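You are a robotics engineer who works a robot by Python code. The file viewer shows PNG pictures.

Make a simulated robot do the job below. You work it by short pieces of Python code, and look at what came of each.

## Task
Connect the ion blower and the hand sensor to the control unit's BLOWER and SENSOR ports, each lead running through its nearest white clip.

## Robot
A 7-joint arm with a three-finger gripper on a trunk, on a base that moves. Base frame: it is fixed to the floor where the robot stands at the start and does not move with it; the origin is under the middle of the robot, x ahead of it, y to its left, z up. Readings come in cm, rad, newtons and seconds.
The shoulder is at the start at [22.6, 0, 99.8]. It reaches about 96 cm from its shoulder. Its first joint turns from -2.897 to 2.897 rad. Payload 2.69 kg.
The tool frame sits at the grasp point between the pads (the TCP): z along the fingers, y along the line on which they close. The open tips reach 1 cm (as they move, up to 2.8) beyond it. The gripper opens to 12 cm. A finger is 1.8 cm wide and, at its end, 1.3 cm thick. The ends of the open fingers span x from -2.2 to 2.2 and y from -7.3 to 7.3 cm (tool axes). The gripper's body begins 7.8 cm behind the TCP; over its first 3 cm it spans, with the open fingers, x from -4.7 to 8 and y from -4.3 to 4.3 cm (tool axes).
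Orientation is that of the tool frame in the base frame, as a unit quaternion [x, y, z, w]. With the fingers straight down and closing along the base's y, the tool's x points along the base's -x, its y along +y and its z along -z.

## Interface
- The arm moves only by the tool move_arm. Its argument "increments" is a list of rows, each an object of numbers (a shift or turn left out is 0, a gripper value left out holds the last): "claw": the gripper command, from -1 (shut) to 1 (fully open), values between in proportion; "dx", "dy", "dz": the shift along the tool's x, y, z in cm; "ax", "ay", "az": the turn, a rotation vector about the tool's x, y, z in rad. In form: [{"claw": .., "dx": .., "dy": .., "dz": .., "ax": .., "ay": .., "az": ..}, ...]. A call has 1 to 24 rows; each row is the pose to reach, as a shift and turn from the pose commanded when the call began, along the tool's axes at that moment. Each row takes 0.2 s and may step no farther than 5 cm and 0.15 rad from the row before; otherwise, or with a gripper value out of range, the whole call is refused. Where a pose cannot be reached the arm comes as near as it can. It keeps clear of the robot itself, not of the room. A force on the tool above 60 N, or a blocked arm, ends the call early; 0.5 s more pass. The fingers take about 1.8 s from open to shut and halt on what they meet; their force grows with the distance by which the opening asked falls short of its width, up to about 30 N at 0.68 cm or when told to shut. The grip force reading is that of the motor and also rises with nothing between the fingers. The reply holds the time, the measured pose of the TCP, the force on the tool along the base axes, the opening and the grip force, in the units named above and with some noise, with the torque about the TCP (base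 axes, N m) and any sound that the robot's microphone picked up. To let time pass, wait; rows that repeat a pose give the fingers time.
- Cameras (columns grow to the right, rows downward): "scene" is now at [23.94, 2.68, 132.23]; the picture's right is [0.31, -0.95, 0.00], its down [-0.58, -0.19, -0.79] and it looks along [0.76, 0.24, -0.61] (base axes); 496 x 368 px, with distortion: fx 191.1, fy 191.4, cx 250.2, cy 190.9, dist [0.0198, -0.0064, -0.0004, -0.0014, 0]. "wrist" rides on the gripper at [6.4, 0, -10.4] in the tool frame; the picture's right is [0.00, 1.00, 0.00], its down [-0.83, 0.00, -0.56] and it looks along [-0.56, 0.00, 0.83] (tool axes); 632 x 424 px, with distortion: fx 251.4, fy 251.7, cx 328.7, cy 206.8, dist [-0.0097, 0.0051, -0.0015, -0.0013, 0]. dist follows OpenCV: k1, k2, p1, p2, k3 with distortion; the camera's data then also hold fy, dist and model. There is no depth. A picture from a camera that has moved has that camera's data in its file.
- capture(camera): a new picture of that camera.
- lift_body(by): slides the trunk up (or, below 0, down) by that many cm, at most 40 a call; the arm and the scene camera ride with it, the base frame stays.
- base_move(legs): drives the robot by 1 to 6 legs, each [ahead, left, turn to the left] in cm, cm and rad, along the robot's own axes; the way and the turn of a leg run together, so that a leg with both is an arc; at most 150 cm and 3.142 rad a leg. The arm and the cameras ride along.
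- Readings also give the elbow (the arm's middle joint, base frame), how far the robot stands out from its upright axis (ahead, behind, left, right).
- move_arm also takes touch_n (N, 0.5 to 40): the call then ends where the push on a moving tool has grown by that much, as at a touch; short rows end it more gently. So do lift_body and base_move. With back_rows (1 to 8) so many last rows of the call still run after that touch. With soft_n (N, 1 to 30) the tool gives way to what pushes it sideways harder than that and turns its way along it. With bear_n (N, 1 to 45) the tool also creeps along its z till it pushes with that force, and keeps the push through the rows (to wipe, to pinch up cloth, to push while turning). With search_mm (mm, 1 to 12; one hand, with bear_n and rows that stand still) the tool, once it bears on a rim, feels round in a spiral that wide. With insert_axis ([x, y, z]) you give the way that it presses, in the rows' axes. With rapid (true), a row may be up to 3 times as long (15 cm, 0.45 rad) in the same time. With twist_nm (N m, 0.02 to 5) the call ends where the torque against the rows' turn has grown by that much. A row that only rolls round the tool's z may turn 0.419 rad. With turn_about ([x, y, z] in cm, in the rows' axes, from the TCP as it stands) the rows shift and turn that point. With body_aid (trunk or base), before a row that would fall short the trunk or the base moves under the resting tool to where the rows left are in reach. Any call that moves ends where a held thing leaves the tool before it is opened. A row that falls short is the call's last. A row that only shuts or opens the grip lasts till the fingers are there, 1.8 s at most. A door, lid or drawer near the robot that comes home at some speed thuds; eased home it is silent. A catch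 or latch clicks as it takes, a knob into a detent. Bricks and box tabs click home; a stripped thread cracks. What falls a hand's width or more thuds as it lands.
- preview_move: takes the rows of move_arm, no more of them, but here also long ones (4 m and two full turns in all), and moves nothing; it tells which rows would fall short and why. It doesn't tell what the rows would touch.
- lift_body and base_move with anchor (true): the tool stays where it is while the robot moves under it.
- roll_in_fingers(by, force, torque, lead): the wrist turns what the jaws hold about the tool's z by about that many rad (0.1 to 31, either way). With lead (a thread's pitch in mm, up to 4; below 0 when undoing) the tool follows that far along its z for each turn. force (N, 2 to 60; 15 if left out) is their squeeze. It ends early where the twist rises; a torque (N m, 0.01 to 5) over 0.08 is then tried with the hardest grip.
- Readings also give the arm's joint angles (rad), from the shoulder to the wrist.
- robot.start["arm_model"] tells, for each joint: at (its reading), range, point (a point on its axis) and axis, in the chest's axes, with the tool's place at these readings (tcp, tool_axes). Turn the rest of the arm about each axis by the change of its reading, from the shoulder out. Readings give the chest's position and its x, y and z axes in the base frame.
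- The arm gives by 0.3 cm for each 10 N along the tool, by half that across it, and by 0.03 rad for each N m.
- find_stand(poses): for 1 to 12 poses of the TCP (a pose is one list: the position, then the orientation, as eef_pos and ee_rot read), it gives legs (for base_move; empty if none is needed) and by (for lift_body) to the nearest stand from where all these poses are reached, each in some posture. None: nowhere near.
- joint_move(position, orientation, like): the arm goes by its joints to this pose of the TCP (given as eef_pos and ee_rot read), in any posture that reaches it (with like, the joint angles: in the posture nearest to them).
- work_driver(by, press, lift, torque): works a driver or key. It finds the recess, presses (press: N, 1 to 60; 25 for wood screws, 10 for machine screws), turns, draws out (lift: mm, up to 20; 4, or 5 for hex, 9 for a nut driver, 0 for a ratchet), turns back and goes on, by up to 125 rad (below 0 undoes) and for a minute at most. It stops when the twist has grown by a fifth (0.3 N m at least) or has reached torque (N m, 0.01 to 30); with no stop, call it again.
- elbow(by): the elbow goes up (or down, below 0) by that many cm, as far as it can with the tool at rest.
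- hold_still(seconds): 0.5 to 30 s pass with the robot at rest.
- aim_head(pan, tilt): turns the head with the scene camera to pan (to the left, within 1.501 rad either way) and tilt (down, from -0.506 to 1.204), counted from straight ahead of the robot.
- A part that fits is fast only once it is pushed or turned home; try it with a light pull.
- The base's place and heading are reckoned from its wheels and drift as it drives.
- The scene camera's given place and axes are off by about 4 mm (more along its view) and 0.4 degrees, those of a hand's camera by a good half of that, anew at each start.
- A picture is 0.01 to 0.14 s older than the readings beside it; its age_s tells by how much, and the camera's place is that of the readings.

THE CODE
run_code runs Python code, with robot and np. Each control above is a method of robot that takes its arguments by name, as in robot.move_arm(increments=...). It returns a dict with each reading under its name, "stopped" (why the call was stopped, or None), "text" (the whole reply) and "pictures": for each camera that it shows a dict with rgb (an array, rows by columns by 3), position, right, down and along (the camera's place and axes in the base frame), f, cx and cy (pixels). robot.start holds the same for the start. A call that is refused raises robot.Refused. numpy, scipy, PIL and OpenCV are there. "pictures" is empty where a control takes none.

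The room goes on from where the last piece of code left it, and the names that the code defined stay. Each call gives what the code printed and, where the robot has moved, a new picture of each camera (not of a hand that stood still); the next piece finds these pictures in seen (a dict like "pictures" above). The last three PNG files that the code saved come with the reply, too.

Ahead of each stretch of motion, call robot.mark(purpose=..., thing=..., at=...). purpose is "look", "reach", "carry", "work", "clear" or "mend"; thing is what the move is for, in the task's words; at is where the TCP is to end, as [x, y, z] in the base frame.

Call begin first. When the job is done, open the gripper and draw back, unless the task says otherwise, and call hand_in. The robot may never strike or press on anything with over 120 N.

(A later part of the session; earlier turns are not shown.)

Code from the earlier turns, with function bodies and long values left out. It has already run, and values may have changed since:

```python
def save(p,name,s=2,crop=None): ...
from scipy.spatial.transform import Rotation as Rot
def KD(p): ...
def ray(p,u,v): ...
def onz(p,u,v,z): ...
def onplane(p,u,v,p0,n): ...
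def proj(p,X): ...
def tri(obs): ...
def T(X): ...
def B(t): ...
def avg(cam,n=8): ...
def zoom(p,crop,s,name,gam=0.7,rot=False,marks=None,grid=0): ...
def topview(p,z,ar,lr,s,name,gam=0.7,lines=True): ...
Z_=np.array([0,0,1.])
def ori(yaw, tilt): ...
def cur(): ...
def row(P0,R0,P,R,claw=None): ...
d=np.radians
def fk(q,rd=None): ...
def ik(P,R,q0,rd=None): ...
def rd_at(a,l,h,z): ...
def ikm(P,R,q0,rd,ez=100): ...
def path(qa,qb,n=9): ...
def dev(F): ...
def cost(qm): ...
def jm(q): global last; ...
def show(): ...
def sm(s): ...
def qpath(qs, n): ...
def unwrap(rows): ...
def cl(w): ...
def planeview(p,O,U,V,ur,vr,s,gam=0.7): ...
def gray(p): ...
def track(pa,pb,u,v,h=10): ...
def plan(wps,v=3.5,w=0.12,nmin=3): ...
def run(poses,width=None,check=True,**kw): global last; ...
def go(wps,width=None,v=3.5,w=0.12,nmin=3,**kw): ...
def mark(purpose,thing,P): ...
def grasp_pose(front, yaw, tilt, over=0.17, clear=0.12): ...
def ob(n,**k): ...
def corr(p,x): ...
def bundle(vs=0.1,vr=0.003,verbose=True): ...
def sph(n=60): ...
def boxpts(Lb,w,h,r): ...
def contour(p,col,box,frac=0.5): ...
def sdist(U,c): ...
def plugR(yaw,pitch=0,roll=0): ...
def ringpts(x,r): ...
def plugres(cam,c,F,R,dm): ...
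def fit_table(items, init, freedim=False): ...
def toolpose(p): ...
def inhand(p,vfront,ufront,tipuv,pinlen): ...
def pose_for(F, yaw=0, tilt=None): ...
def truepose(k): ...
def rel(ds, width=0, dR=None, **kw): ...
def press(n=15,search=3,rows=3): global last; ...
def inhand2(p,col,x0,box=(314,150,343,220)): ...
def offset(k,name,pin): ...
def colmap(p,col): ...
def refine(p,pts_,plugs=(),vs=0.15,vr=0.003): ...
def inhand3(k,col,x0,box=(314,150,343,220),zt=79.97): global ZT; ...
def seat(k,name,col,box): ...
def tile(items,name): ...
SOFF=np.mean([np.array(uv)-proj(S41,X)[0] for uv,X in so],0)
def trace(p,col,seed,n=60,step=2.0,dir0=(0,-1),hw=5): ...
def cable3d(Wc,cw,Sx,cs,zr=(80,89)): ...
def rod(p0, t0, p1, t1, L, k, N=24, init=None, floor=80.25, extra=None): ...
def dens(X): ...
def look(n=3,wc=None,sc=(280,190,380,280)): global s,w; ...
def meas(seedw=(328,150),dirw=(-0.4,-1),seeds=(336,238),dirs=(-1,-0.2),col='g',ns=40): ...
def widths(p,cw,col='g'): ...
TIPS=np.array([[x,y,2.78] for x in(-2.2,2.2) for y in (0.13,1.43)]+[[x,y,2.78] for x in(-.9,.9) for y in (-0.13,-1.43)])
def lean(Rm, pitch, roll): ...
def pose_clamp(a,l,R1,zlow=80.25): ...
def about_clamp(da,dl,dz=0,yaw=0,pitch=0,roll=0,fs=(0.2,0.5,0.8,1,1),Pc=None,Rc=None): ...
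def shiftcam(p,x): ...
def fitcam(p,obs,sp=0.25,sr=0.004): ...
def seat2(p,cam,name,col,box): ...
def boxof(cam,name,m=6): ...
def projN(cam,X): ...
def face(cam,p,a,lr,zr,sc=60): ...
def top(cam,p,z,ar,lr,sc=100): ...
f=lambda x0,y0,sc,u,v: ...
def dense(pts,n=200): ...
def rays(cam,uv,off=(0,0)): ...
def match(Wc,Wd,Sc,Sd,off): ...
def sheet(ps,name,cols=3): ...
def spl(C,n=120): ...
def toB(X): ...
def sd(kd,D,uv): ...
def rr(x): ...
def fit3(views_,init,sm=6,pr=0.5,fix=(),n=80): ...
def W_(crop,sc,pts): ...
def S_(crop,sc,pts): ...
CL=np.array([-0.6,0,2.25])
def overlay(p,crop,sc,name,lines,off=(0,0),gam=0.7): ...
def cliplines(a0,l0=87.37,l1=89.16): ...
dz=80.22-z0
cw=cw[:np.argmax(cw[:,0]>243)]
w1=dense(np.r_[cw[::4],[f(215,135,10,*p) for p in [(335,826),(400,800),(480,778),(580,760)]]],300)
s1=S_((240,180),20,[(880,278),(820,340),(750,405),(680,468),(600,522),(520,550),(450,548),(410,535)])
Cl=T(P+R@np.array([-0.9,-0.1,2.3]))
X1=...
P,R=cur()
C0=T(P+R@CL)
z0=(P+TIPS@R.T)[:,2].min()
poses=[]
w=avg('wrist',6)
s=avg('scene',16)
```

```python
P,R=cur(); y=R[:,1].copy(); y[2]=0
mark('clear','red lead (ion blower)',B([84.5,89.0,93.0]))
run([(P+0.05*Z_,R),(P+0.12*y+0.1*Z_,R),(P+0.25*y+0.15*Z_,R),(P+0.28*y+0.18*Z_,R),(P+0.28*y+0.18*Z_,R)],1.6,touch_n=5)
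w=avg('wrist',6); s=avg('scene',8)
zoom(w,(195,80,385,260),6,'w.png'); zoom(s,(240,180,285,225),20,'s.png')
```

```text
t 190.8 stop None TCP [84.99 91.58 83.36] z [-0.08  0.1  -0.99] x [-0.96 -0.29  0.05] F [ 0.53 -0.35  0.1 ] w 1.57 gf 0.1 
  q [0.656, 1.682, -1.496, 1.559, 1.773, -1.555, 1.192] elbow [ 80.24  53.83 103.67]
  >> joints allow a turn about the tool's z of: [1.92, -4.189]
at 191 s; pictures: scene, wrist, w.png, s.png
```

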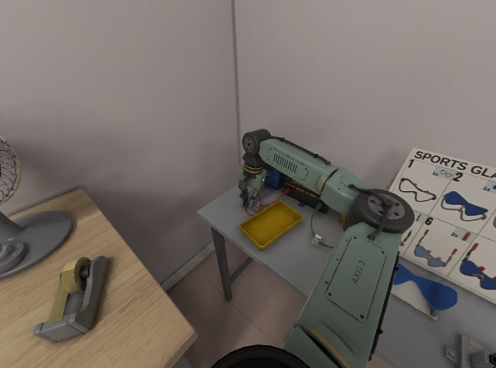

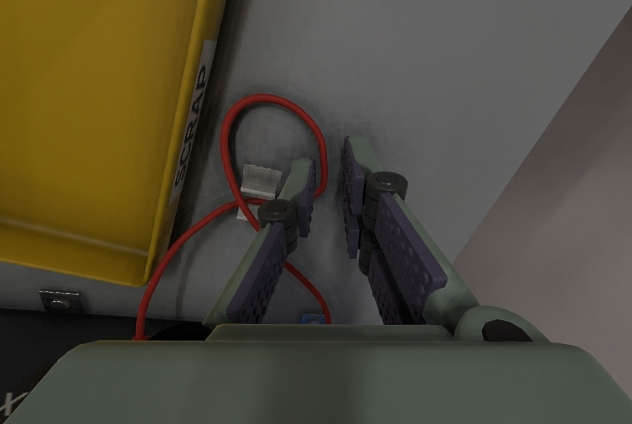

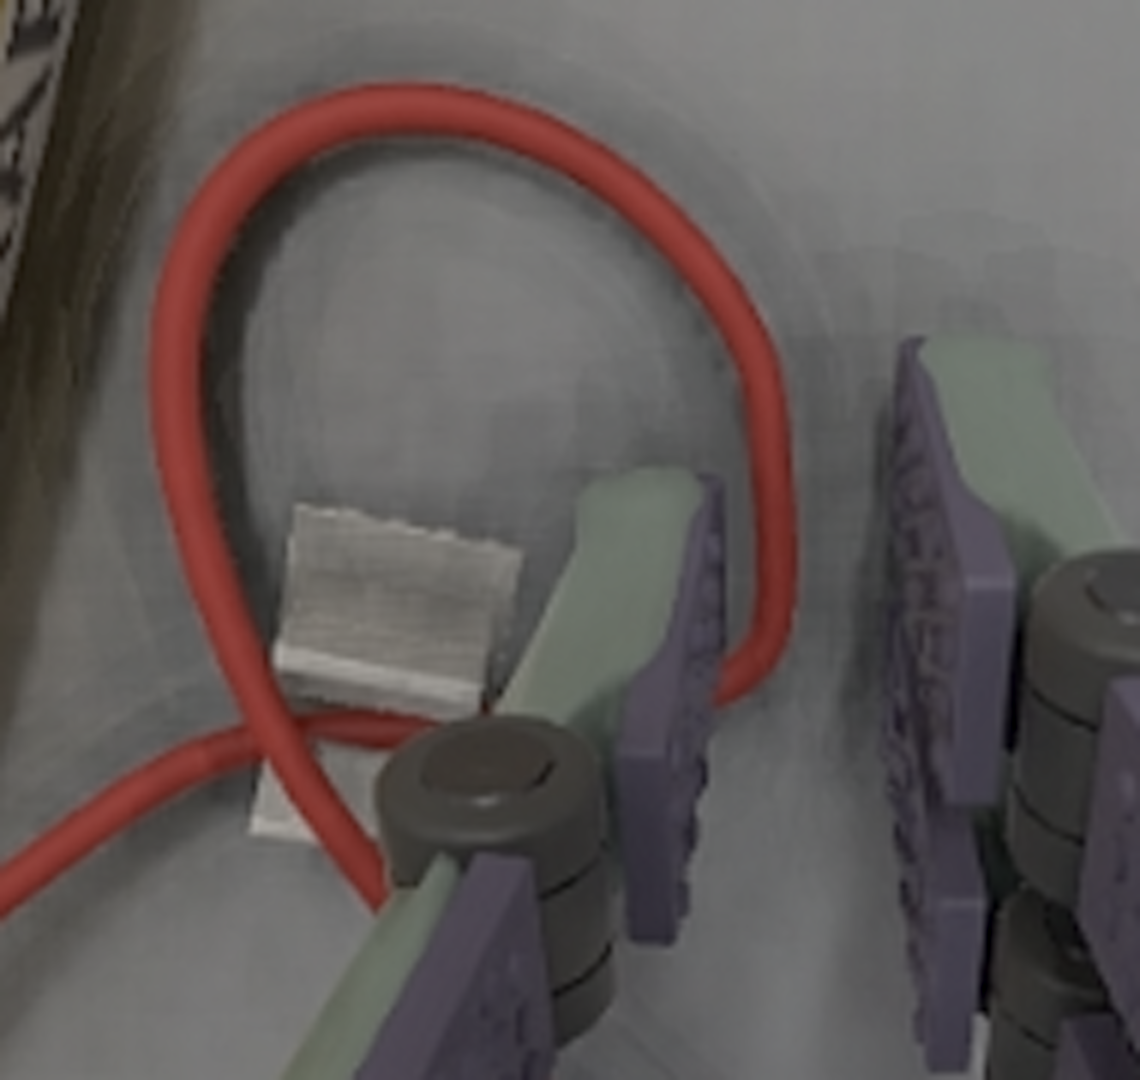

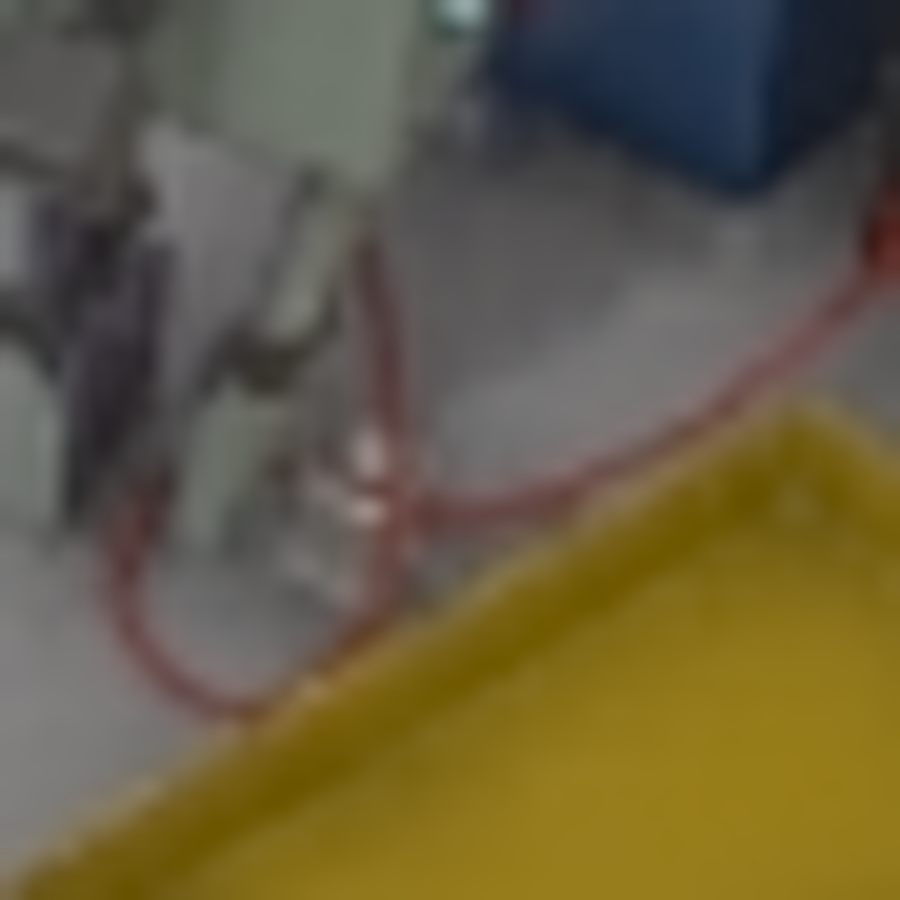

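```python
P,R=cur()
go([(P+3.6*Z_-0.25*R[:,2],R)],width=1.6,v=1.5,touch_n=5)
go([(B([83.0,88.5,93.0]),ori(d(8),0))],width=12,v=1.2)
w=avg('wrist',8); s=avg('scene',12); WF=w; SF=s
zoom(w,(130,60,530,340),3.4,'w.png'); zoom(w,(290,115,390,205),12,'w2.png'); zoom(s,(235,165,375,275),8,'s.png')
```

```text
t 192.8 stop None TCP [84.91 91.55 87.06] z [-0.08  0.1  -0.99] x [-0.96 -0.29  0.05] F [ 1.15 -1.94 -3.4 ] w 1.67 gf 2.1 
  q [0.651, 1.742, -1.457, 1.531, 1.831, -1.602, 1.187] elbow [ 79.7   54.15 105.55]
  >> joints allow a turn about the tool's z of: [1.92, -4.189]
t 194.8 stop None TCP [83.16 88.56 93.1 ] z [ 0.    0.01 -1.  ] x [-0.99 -0.15 -0.  ] F [-0.22  0.35 -1.1 ] w 11.98 gf 0.1 
  q [0.688, 1.873, -1.407, 1.613, 1.881, -1.703, 1.398] elbow [ 78.68  52.87 110.72]
  >> joints allow a turn about the tool's z of: [1.745, -4.363]
at 195 s; pictures: scene, wrist, w.png, w2.png, s.png
```

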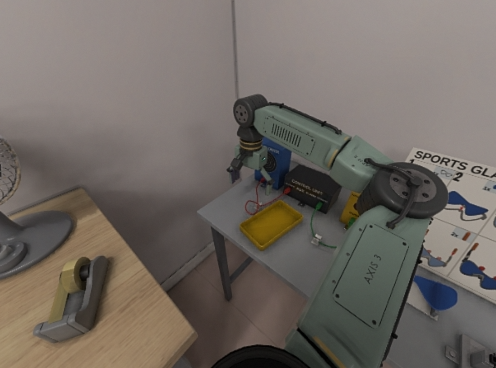

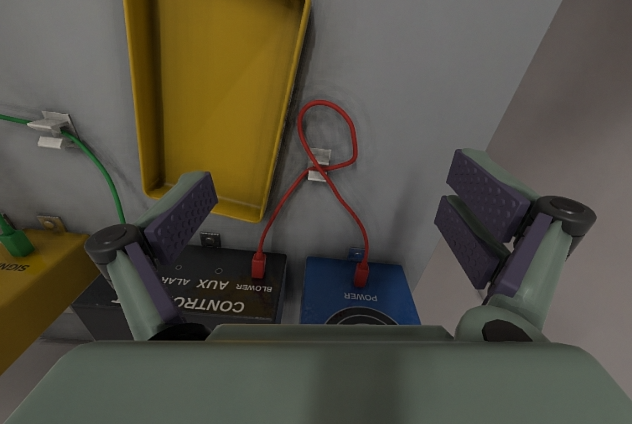

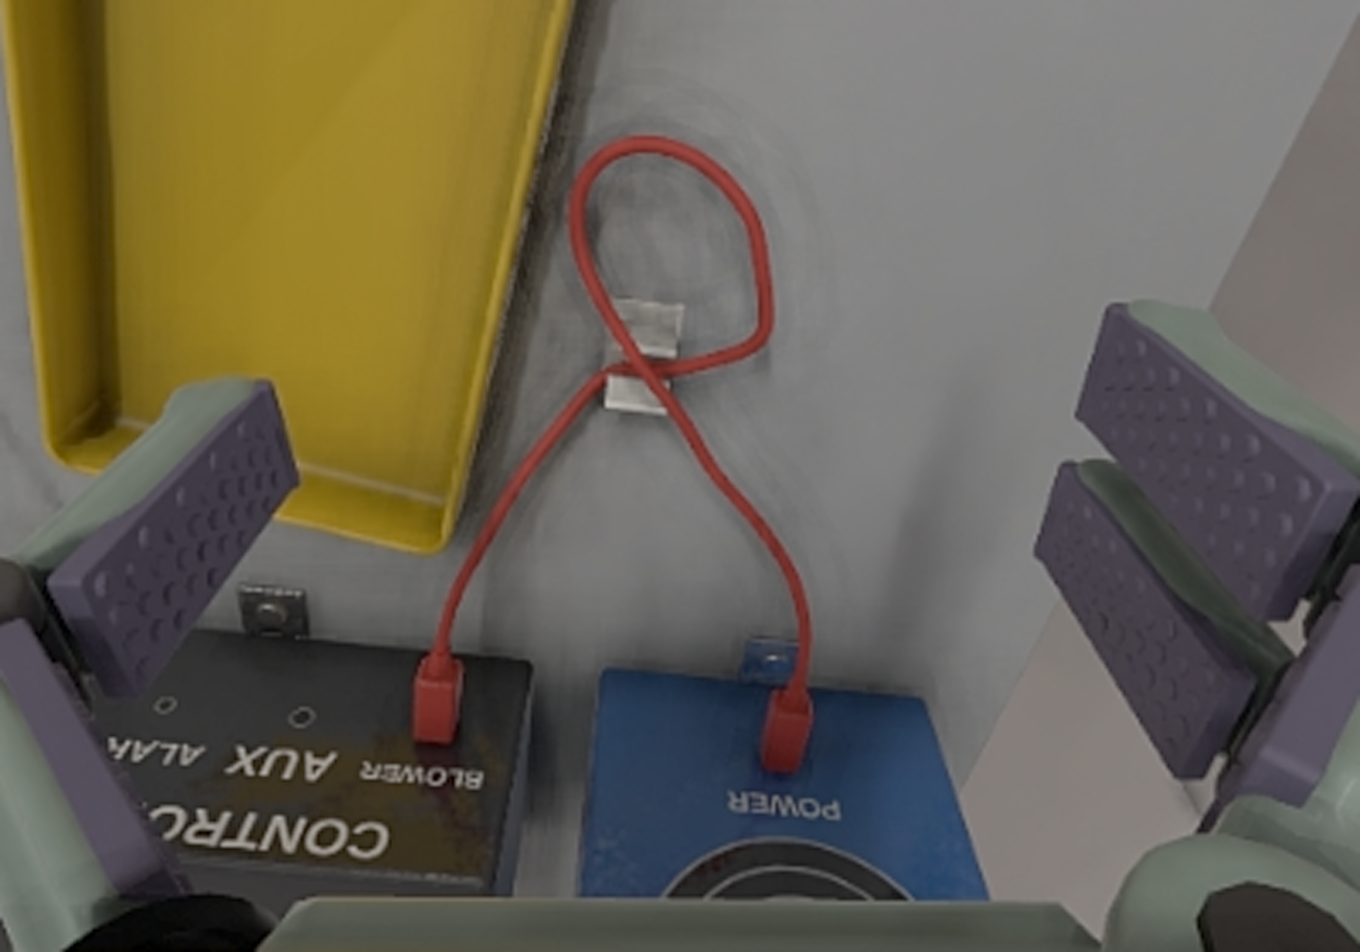

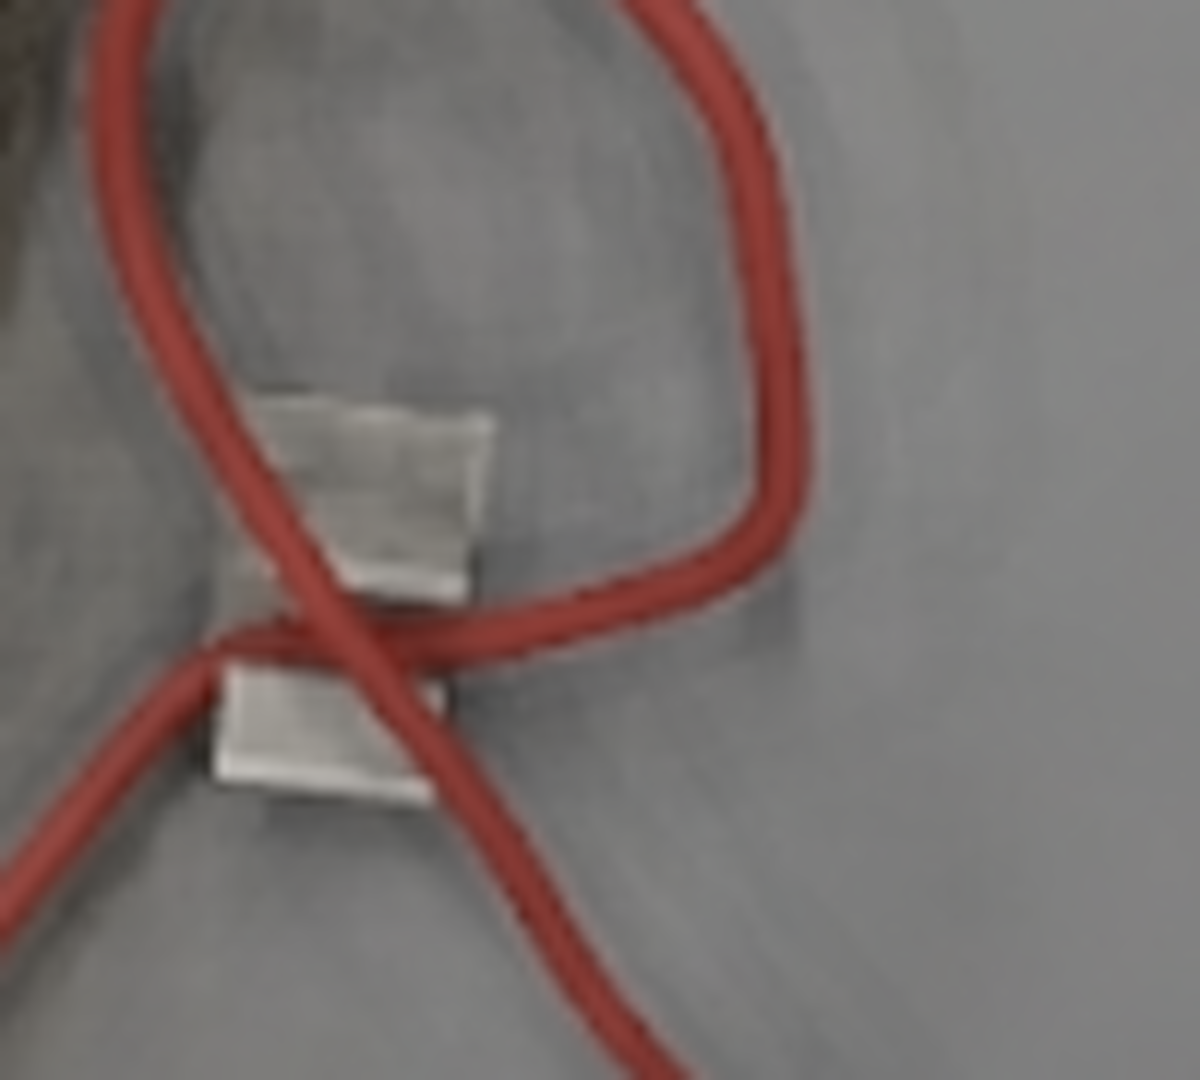

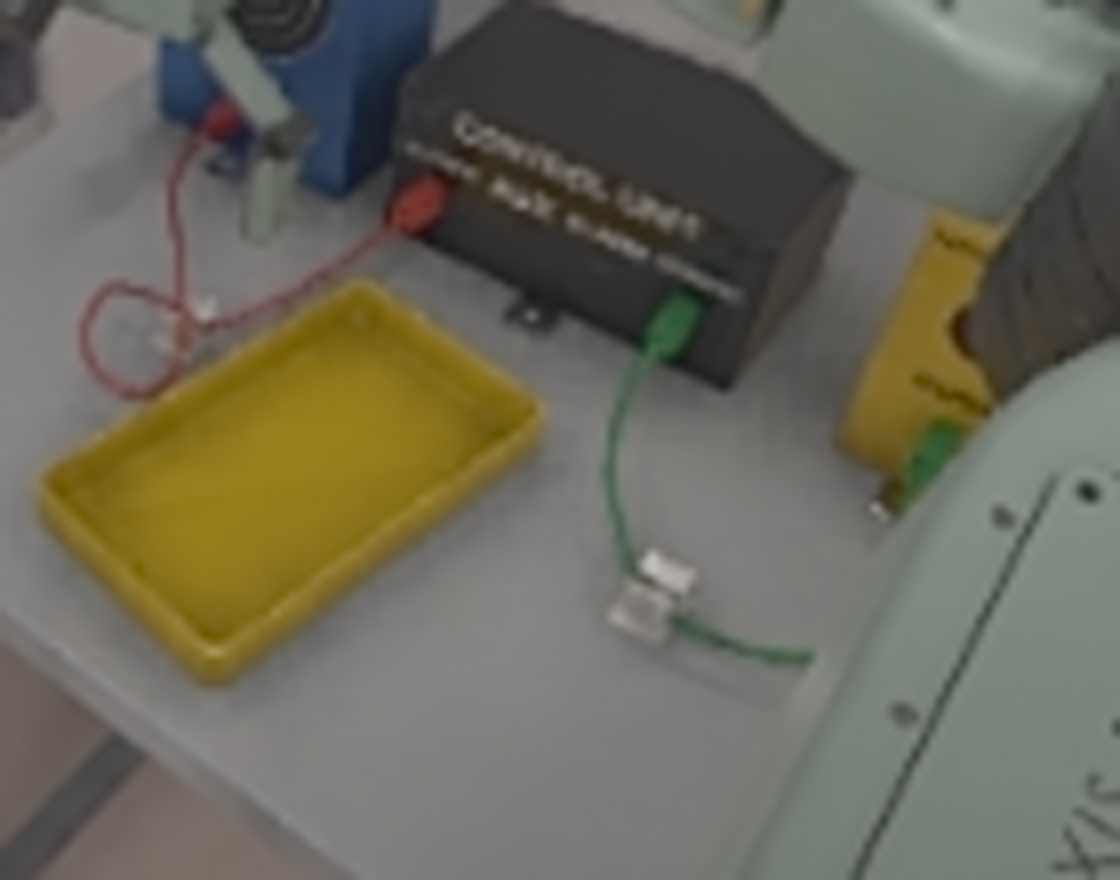

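```python
zoom(SF,(240,188,285,222),24,'s.png'); zoom(WF,(296,140,350,190),20,'w2.png')
overlay(WF,(296,140,350,190),20,'w.png',cliplines(87.4))
print(T(WF['position']))
```

```text
[ 76.79  87.39 103.64]
at 195 s; pictures: s.png, w2.png, w.png
```

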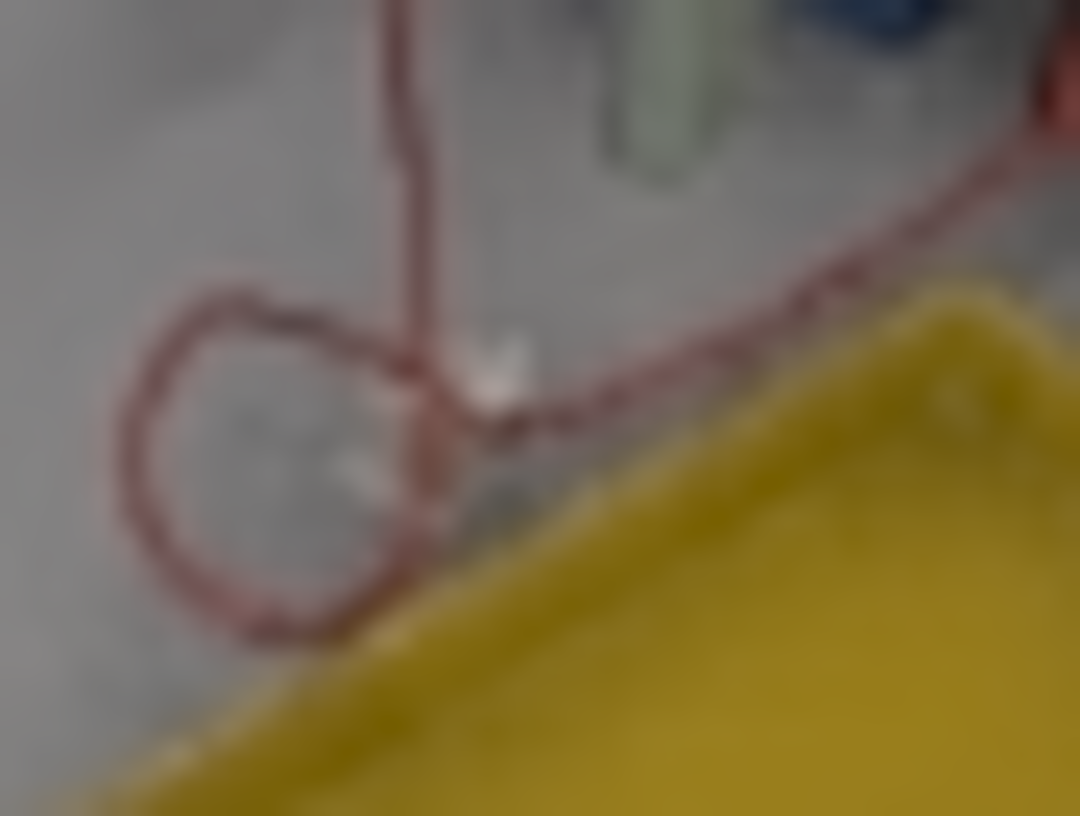

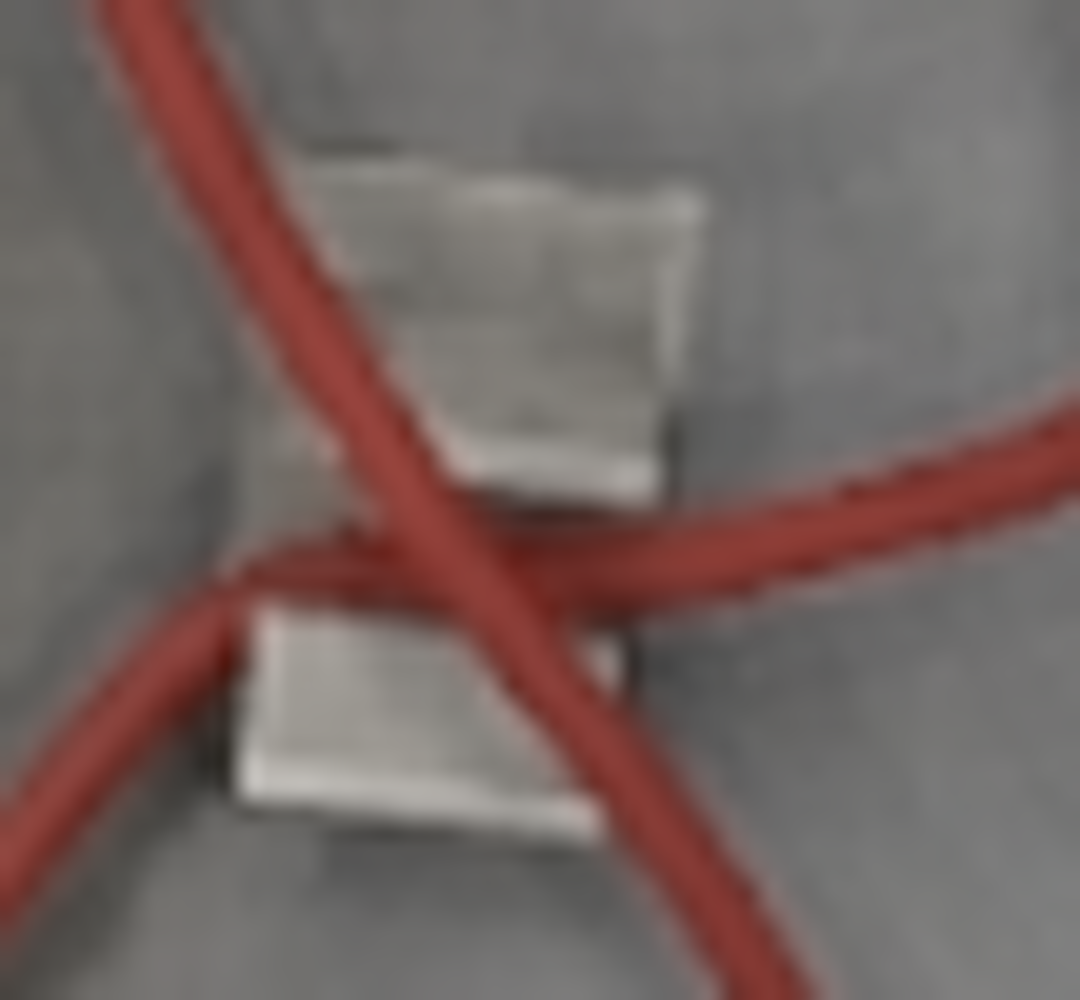

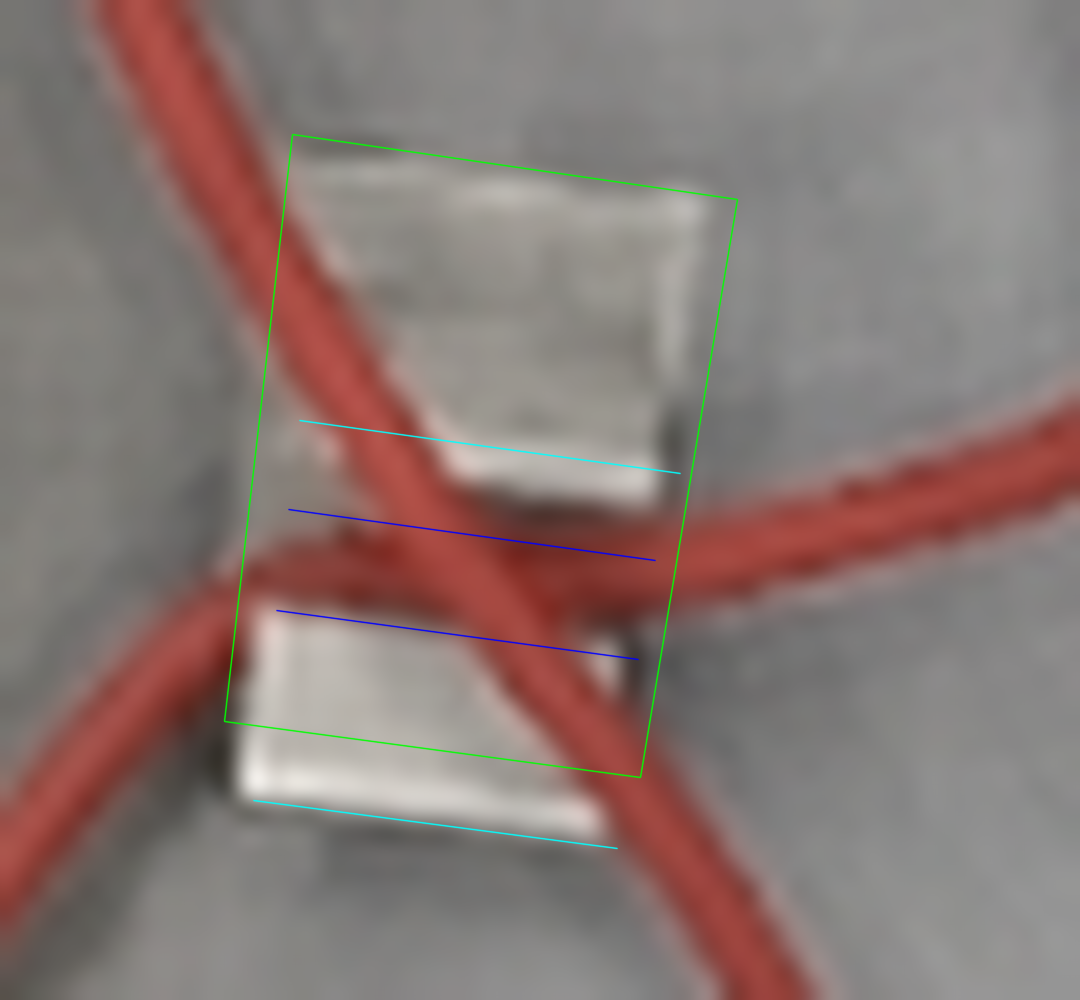

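```python
wp=[(442,652),(452,605),(478,550),(515,487),(560,428),(595,385),(612,371),(640,369),(675,367),(720,358),(752,346),(765,328),(766,295),(760,250),(750,215),(722,180),(685,153),(650,144),(615,152),(588,175),(577,210),(583,255),(605,305),(635,355),(672,408),(710,465),(755,520),(790,575),(804,625),(800,680)]
sp=[(1030,148),(940,215),(840,282),(740,345),(640,393),(570,420),(510,432),(470,418),(420,375),(350,345),(290,322),(235,308),(190,330),(150,385),(128,460),(150,535),(205,595),(270,632),(330,632),(385,590),(420,520),(428,440),(424,340),(420,230),(400,100),(395,0)]
w1=dense([f(130,60,3.4,*p) for p in wp],700); s1=dense([np.array(f(240,188,24,*p))-SOFF for p in sp],500)
wA=dense([f(130,60,3.4,*p) for p in wp[:19]],500); sA=dense([np.array(f(240,188,24,*p))-SOFF for p in sp[:19]],400)
XA=fit3([(WF,wA,1),(SF,sA,2)],[(96.7,82.9,83.84),(95,83.3,83.3),(93.3,84,82.6),(91.6,84.9,81.8),(90,85.8,81.1),(88.5,86.8,80.7),(87.5,87.8,81),(87.1,89.2,81.7),(86.6,90.6,82.3),(85.6,91.6,82.5),(84.2,91.5,82.3),(82.8,91,82),(81.6,90,81.5),(81,88.6,81),(81.2,87.2,80.6)],sm=2.5,fix=(0,),n=120)
print(XA[::3])
wB=dense([f(130,60,3.4,*p) for p in wp[16:]],500); sB=dense([np.array(f(240,188,24,*p))-SOFF for p in sp[15:]],400)
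XB=fit3([(WF,wB,1),(SF,sB,2)],[(81,88.6,81),(81.3,87,80.6),(82.6,86,80.6),(84.2,86.3,81.2),(85.7,87.2,81.9),(87.2,88.2,82.2),(88.7,89.4,82.2),(90.2,90.7,82.3),(91.7,92.2,82.6),(93.2,93.6,83),(95,94.5,83.5),(96.7,94.83,83.86)],sm=3,fix=(11,),n=80)
print(XB[::4])
```

```text
rms [0.17, 0.19]
[[  0.    96.7   82.96  83.83 166.5 ]
 [  0.82  95.95  83.15  83.56 165.31]
 [  1.59  95.25  83.34  83.32 163.67]
 [  2.32  94.59  83.55  83.09 161.78]
 [  3.02  93.96  83.77  82.86 159.63]
 [  3.7   93.37  84.    82.61 157.24]
 [  4.37  92.81  84.25  82.35 154.64]
 [  5.04  92.27  84.52  82.05 152.11]
 [  5.69  91.77  84.8   81.75 149.76]
 [  6.32  91.29  85.09  81.47 147.69]
 [  6.92  90.83  85.39  81.22 146.41]
 [  7.49  90.39  85.69  81.   146.07]
 [  8.05  89.95  85.98  80.8  146.54]
 [  8.6   89.52  86.26  80.64 147.26]
 [  9.14  89.08  86.54  80.51 148.16]
 [  9.67  88.63  86.82  80.42 147.38]
 [ 10.18  88.21  87.11  80.41 141.55]
 [ 10.68  87.87  87.44  80.51 129.46]
 [ 11.2   87.61  87.84  80.74 117.28]
 [ 11.77  87.41  88.28  81.05 112.66]
 [ 12.36  87.21  88.75  81.34 114.95]
 [ 12.94  86.97  89.22  81.58 118.62]
 [ 13.54  86.69  89.7   81.78 120.88]
 [ 14.15  86.39  90.2   81.99 122.55]
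 [ 14.77  86.06  90.67  82.2  129.94]
 [ 15.34  85.66  91.03  82.41 148.06]
 [ 15.88  85.18  91.19  82.58 175.05]
 [ 16.46  84.62  91.15  82.69 190.99]
 [ 17.08  84.02  90.99  82.73 197.  ]
 [ 17.68  83.45  90.81  82.7  198.48]
 [ 18.25  82.93  90.61  82.59 203.31]
 [ 18.78  82.48  90.38  82.44 213.48]
 [ 19.29  82.11  90.07  82.25 226.45]
 [ 19.79  81.83  89.71  82.04 236.46]
 [ 20.25  81.62  89.35  81.85 243.38]
 [ 20.66  81.47  89.    81.71 249.09]
 [ 21.02  81.36  88.67  81.61 255.09]
 [ 21.35  81.29  88.35  81.54 261.02]
 [ 21.65  81.26  88.06  81.49 266.4 ]
 [ 21.95  81.26  87.77  81.46 270.79]]
rms [0.09, 0.05]
[[  0.    82.59  86.05  81.14 354.34]
 [  0.28  82.87  86.02  81.19 355.6 ]
 [  0.6   83.19  86.01  81.24   1.6 ]
 [  0.98  83.55  86.05  81.3   10.2 ]
 [  1.44  83.99  86.16  81.37  19.1 ]
 [  1.99  84.5   86.38  81.44  26.72]
 [  2.65  85.06  86.71  81.54  33.01]
 [  3.42  85.68  87.15  81.66  37.66]
 [  4.26  86.32  87.68  81.8   40.84]
 [  5.18  87.    88.28  81.95  42.11]
 [  6.16  87.72  88.93  82.09  42.2 ]
 [  7.2   88.48  89.62  82.26  41.8 ]
 [  8.29  89.27  90.34  82.46  43.72]
 [  9.41  90.03  91.13  82.68  48.  ]
 [ 10.58  90.79  91.99  82.88  47.55]
 [ 11.77  91.63  92.82  83.09  41.9 ]
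 [ 12.97  92.56  93.54  83.29  33.07]
 [ 14.14  93.58  94.08  83.45  22.7 ]
 [ 15.3   94.68  94.45  83.57  14.77]
 [ 16.48  95.82  94.69  83.71   9.58]]
at 195 s; pictures: none, as the robot has not moved
```

```python
mark('mend','red lead (ion blower): press it back under the barbs of its clip',B([85.0,91.2,83.3]))
go([(B([84.3,90.4,89.5]),ori(d(32),0)),(B([85.0,91.15,86.3]),ori(d(45),0))],width=0,v=0.9,touch_n=5)
w=avg('wrist',6); s=avg('scene',12)
zoom(w,(215,90,375,240),8,'w.png'); zoom(s,(238,185,283,222),24,'s.png')
```

```text
t 198.5 stop None TCP [84.88 91.04 86.39] z [-0. -0. -1.] x [-0.71 -0.71  0.  ] F [ 0.31 -0.32  0.3 ] w 0.0 gf 24.0 
  q [0.607, 1.744, -1.482, 1.548, 1.745, -1.667, 0.744] elbow [ 80.07  55.67 106.  ]
  >> joints allow a turn about the tool's z of: [2.443, -3.665]
at 198 s; pictures: scene, wrist, w.png, s.png
```

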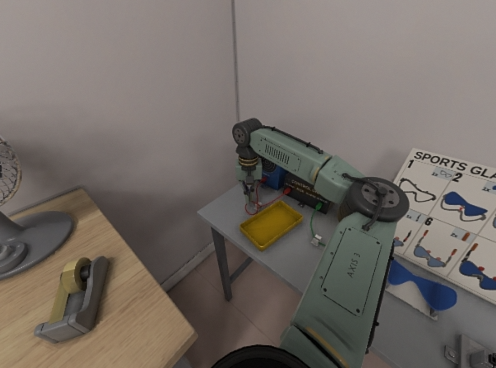

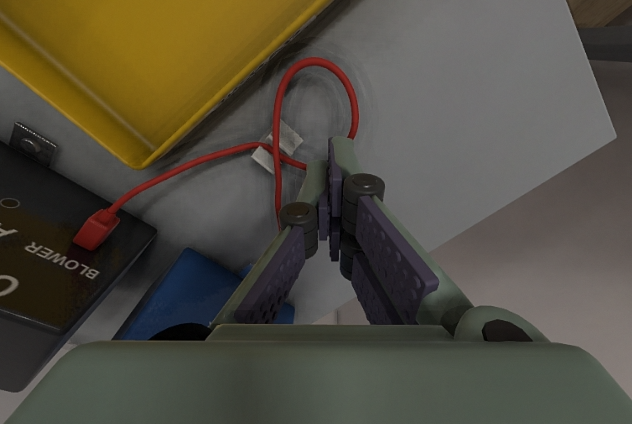

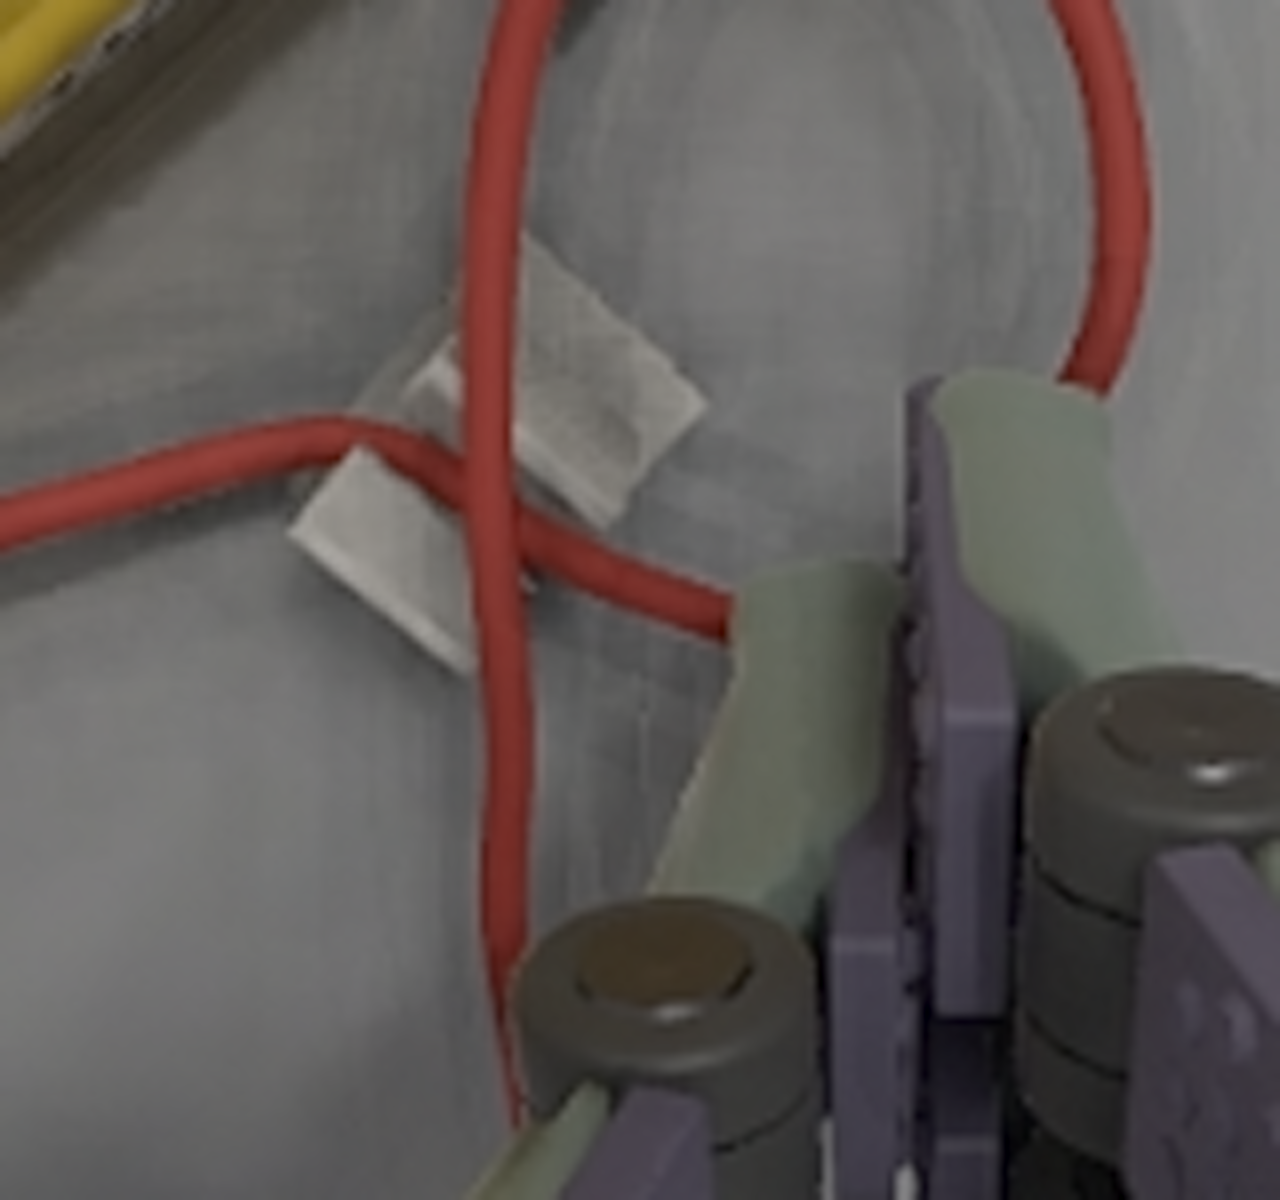

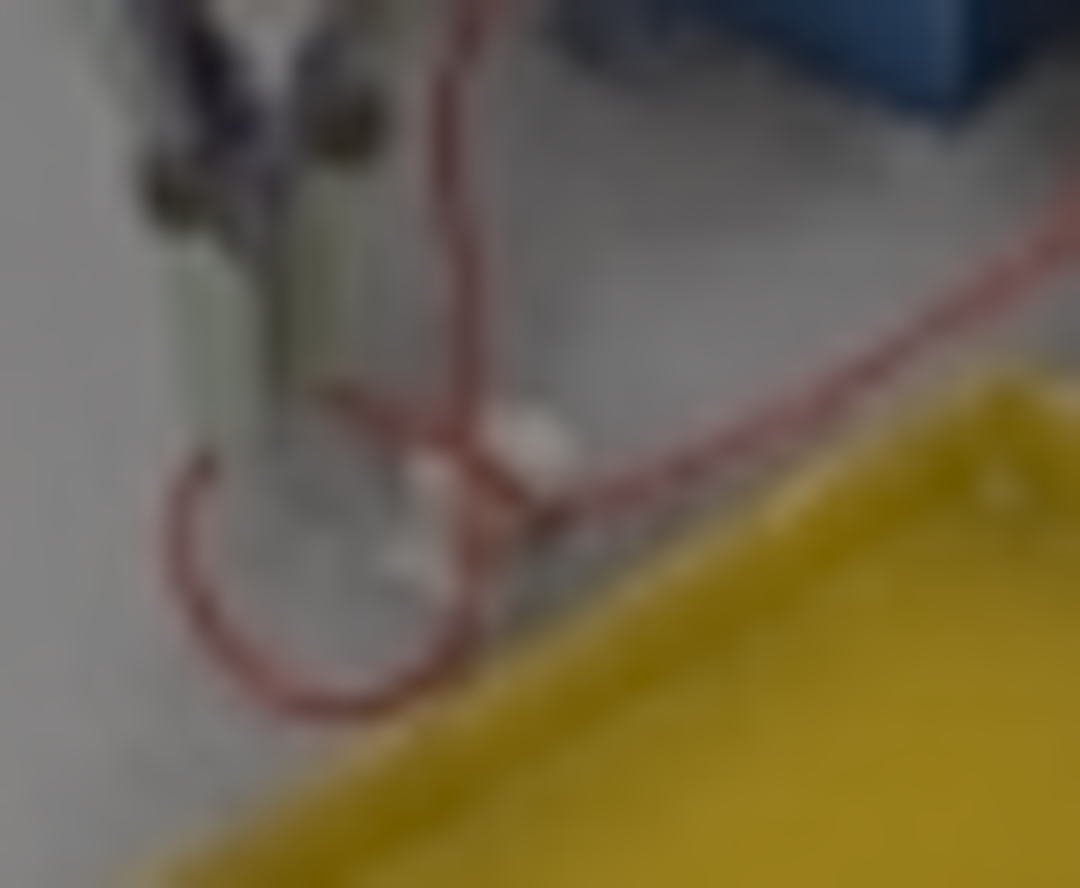

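```python
WH=w
wh=W_((215,90),8,[(0,524),(120,487),(230,452),(300,438),(360,440),(420,465),(470,497),(530,540),(620,582),(730,620),(850,640)])
XA=fit3([(WF,wA,1),(WH,wh,1),(SF,sA,1.2)],XA[::8,1:4],sm=2.5,fix=(0,),n=120,pr=0.3)
print(XA[42:96:3])
print([np.round(T(onz(w,*f(215,90,8,*p),80.15))[:2],2) for p in [(708,403),(522,230)]],[np.round(T(onz(w,*f(215,90,8,*p),81.25))[:2],2) for p in [(358,447),(535,590)]],[np.round(T(onz(w,*f(215,90,8,*p),81.85))[:2],2) for p in [(615,522),(290,532)]])
```

```text
rms [0.44, 0.3, 0.15]
[[  7.38  90.46  85.62  81.03 146.52]
 [  7.86  90.09  85.87  80.86 147.06]
 [  8.37  89.68  86.13  80.7  148.57]
 [  8.93  89.21  86.4   80.57 150.59]
 [  9.54  88.68  86.7   80.5  149.97]
 [ 10.16  88.16  87.03  80.52 143.97]
 [ 10.76  87.73  87.42  80.66 130.91]
 [ 11.37  87.43  87.86  80.93 117.89]
 [ 11.99  87.21  88.35  81.26 112.26]
 [ 12.59  87.01  88.84  81.55 113.99]
 [ 13.16  86.77  89.32  81.75 117.52]
 [ 13.74  86.51  89.8   81.92 120.65]
 [ 14.35  86.19  90.3   82.1  124.12]
 [ 14.98  85.83  90.77  82.3  133.29]
 [ 15.56  85.4   91.1   82.49 153.29]
 [ 16.08  84.91  91.21  82.63 181.16]
 [ 16.64  84.38  91.11  82.73 196.  ]
 [ 17.2   83.84  90.93  82.76 199.82]]
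[array([85.57, 89.32]), array([85.57, 87.32])] [array([87.47, 87.41]), array([87.42, 89.19])] [array([86.26, 89.16]), array([88.13, 87.42])]
at 198 s; pictures: none, as the robot has not moved
```

```python
rel([(0,0,-0.4),(0,0,-0.8),(0,0.03,-1.15),(0.1,0.08,-1.45),(0.3,0.15,-1.7),(0.5,0.21,-1.9),(0.7,0.26,-2.1),(0.87,0.3,-2.3),(0.97,0.32,-2.5),(1.0,0.33,-2.6),(1.0,0.33,-2.6)],width=0,touch_n=7)
w=avg('wrist',6); s=avg('scene',12)
zoom(w,(215,90,375,240),8,'w.png'); zoom(s,(238,185,283,222),24,'s.png')
```

```text
t 200.8 stop None TCP [86.01 91.34 83.8 ] z [ 0. -0. -1.] x [-0.71 -0.7   0.  ] F [ 0.67  0.85 -0.4 ] w 0.0 gf 24.6 
  q [0.599, 1.703, -1.51, 1.522, 1.703, -1.642, 0.721] elbow [ 79.88  56.08 104.39]
  >> joints allow a turn about the tool's z of: [2.269, -3.665]
at 201 s; pictures: scene, wrist, w.png, s.png
```

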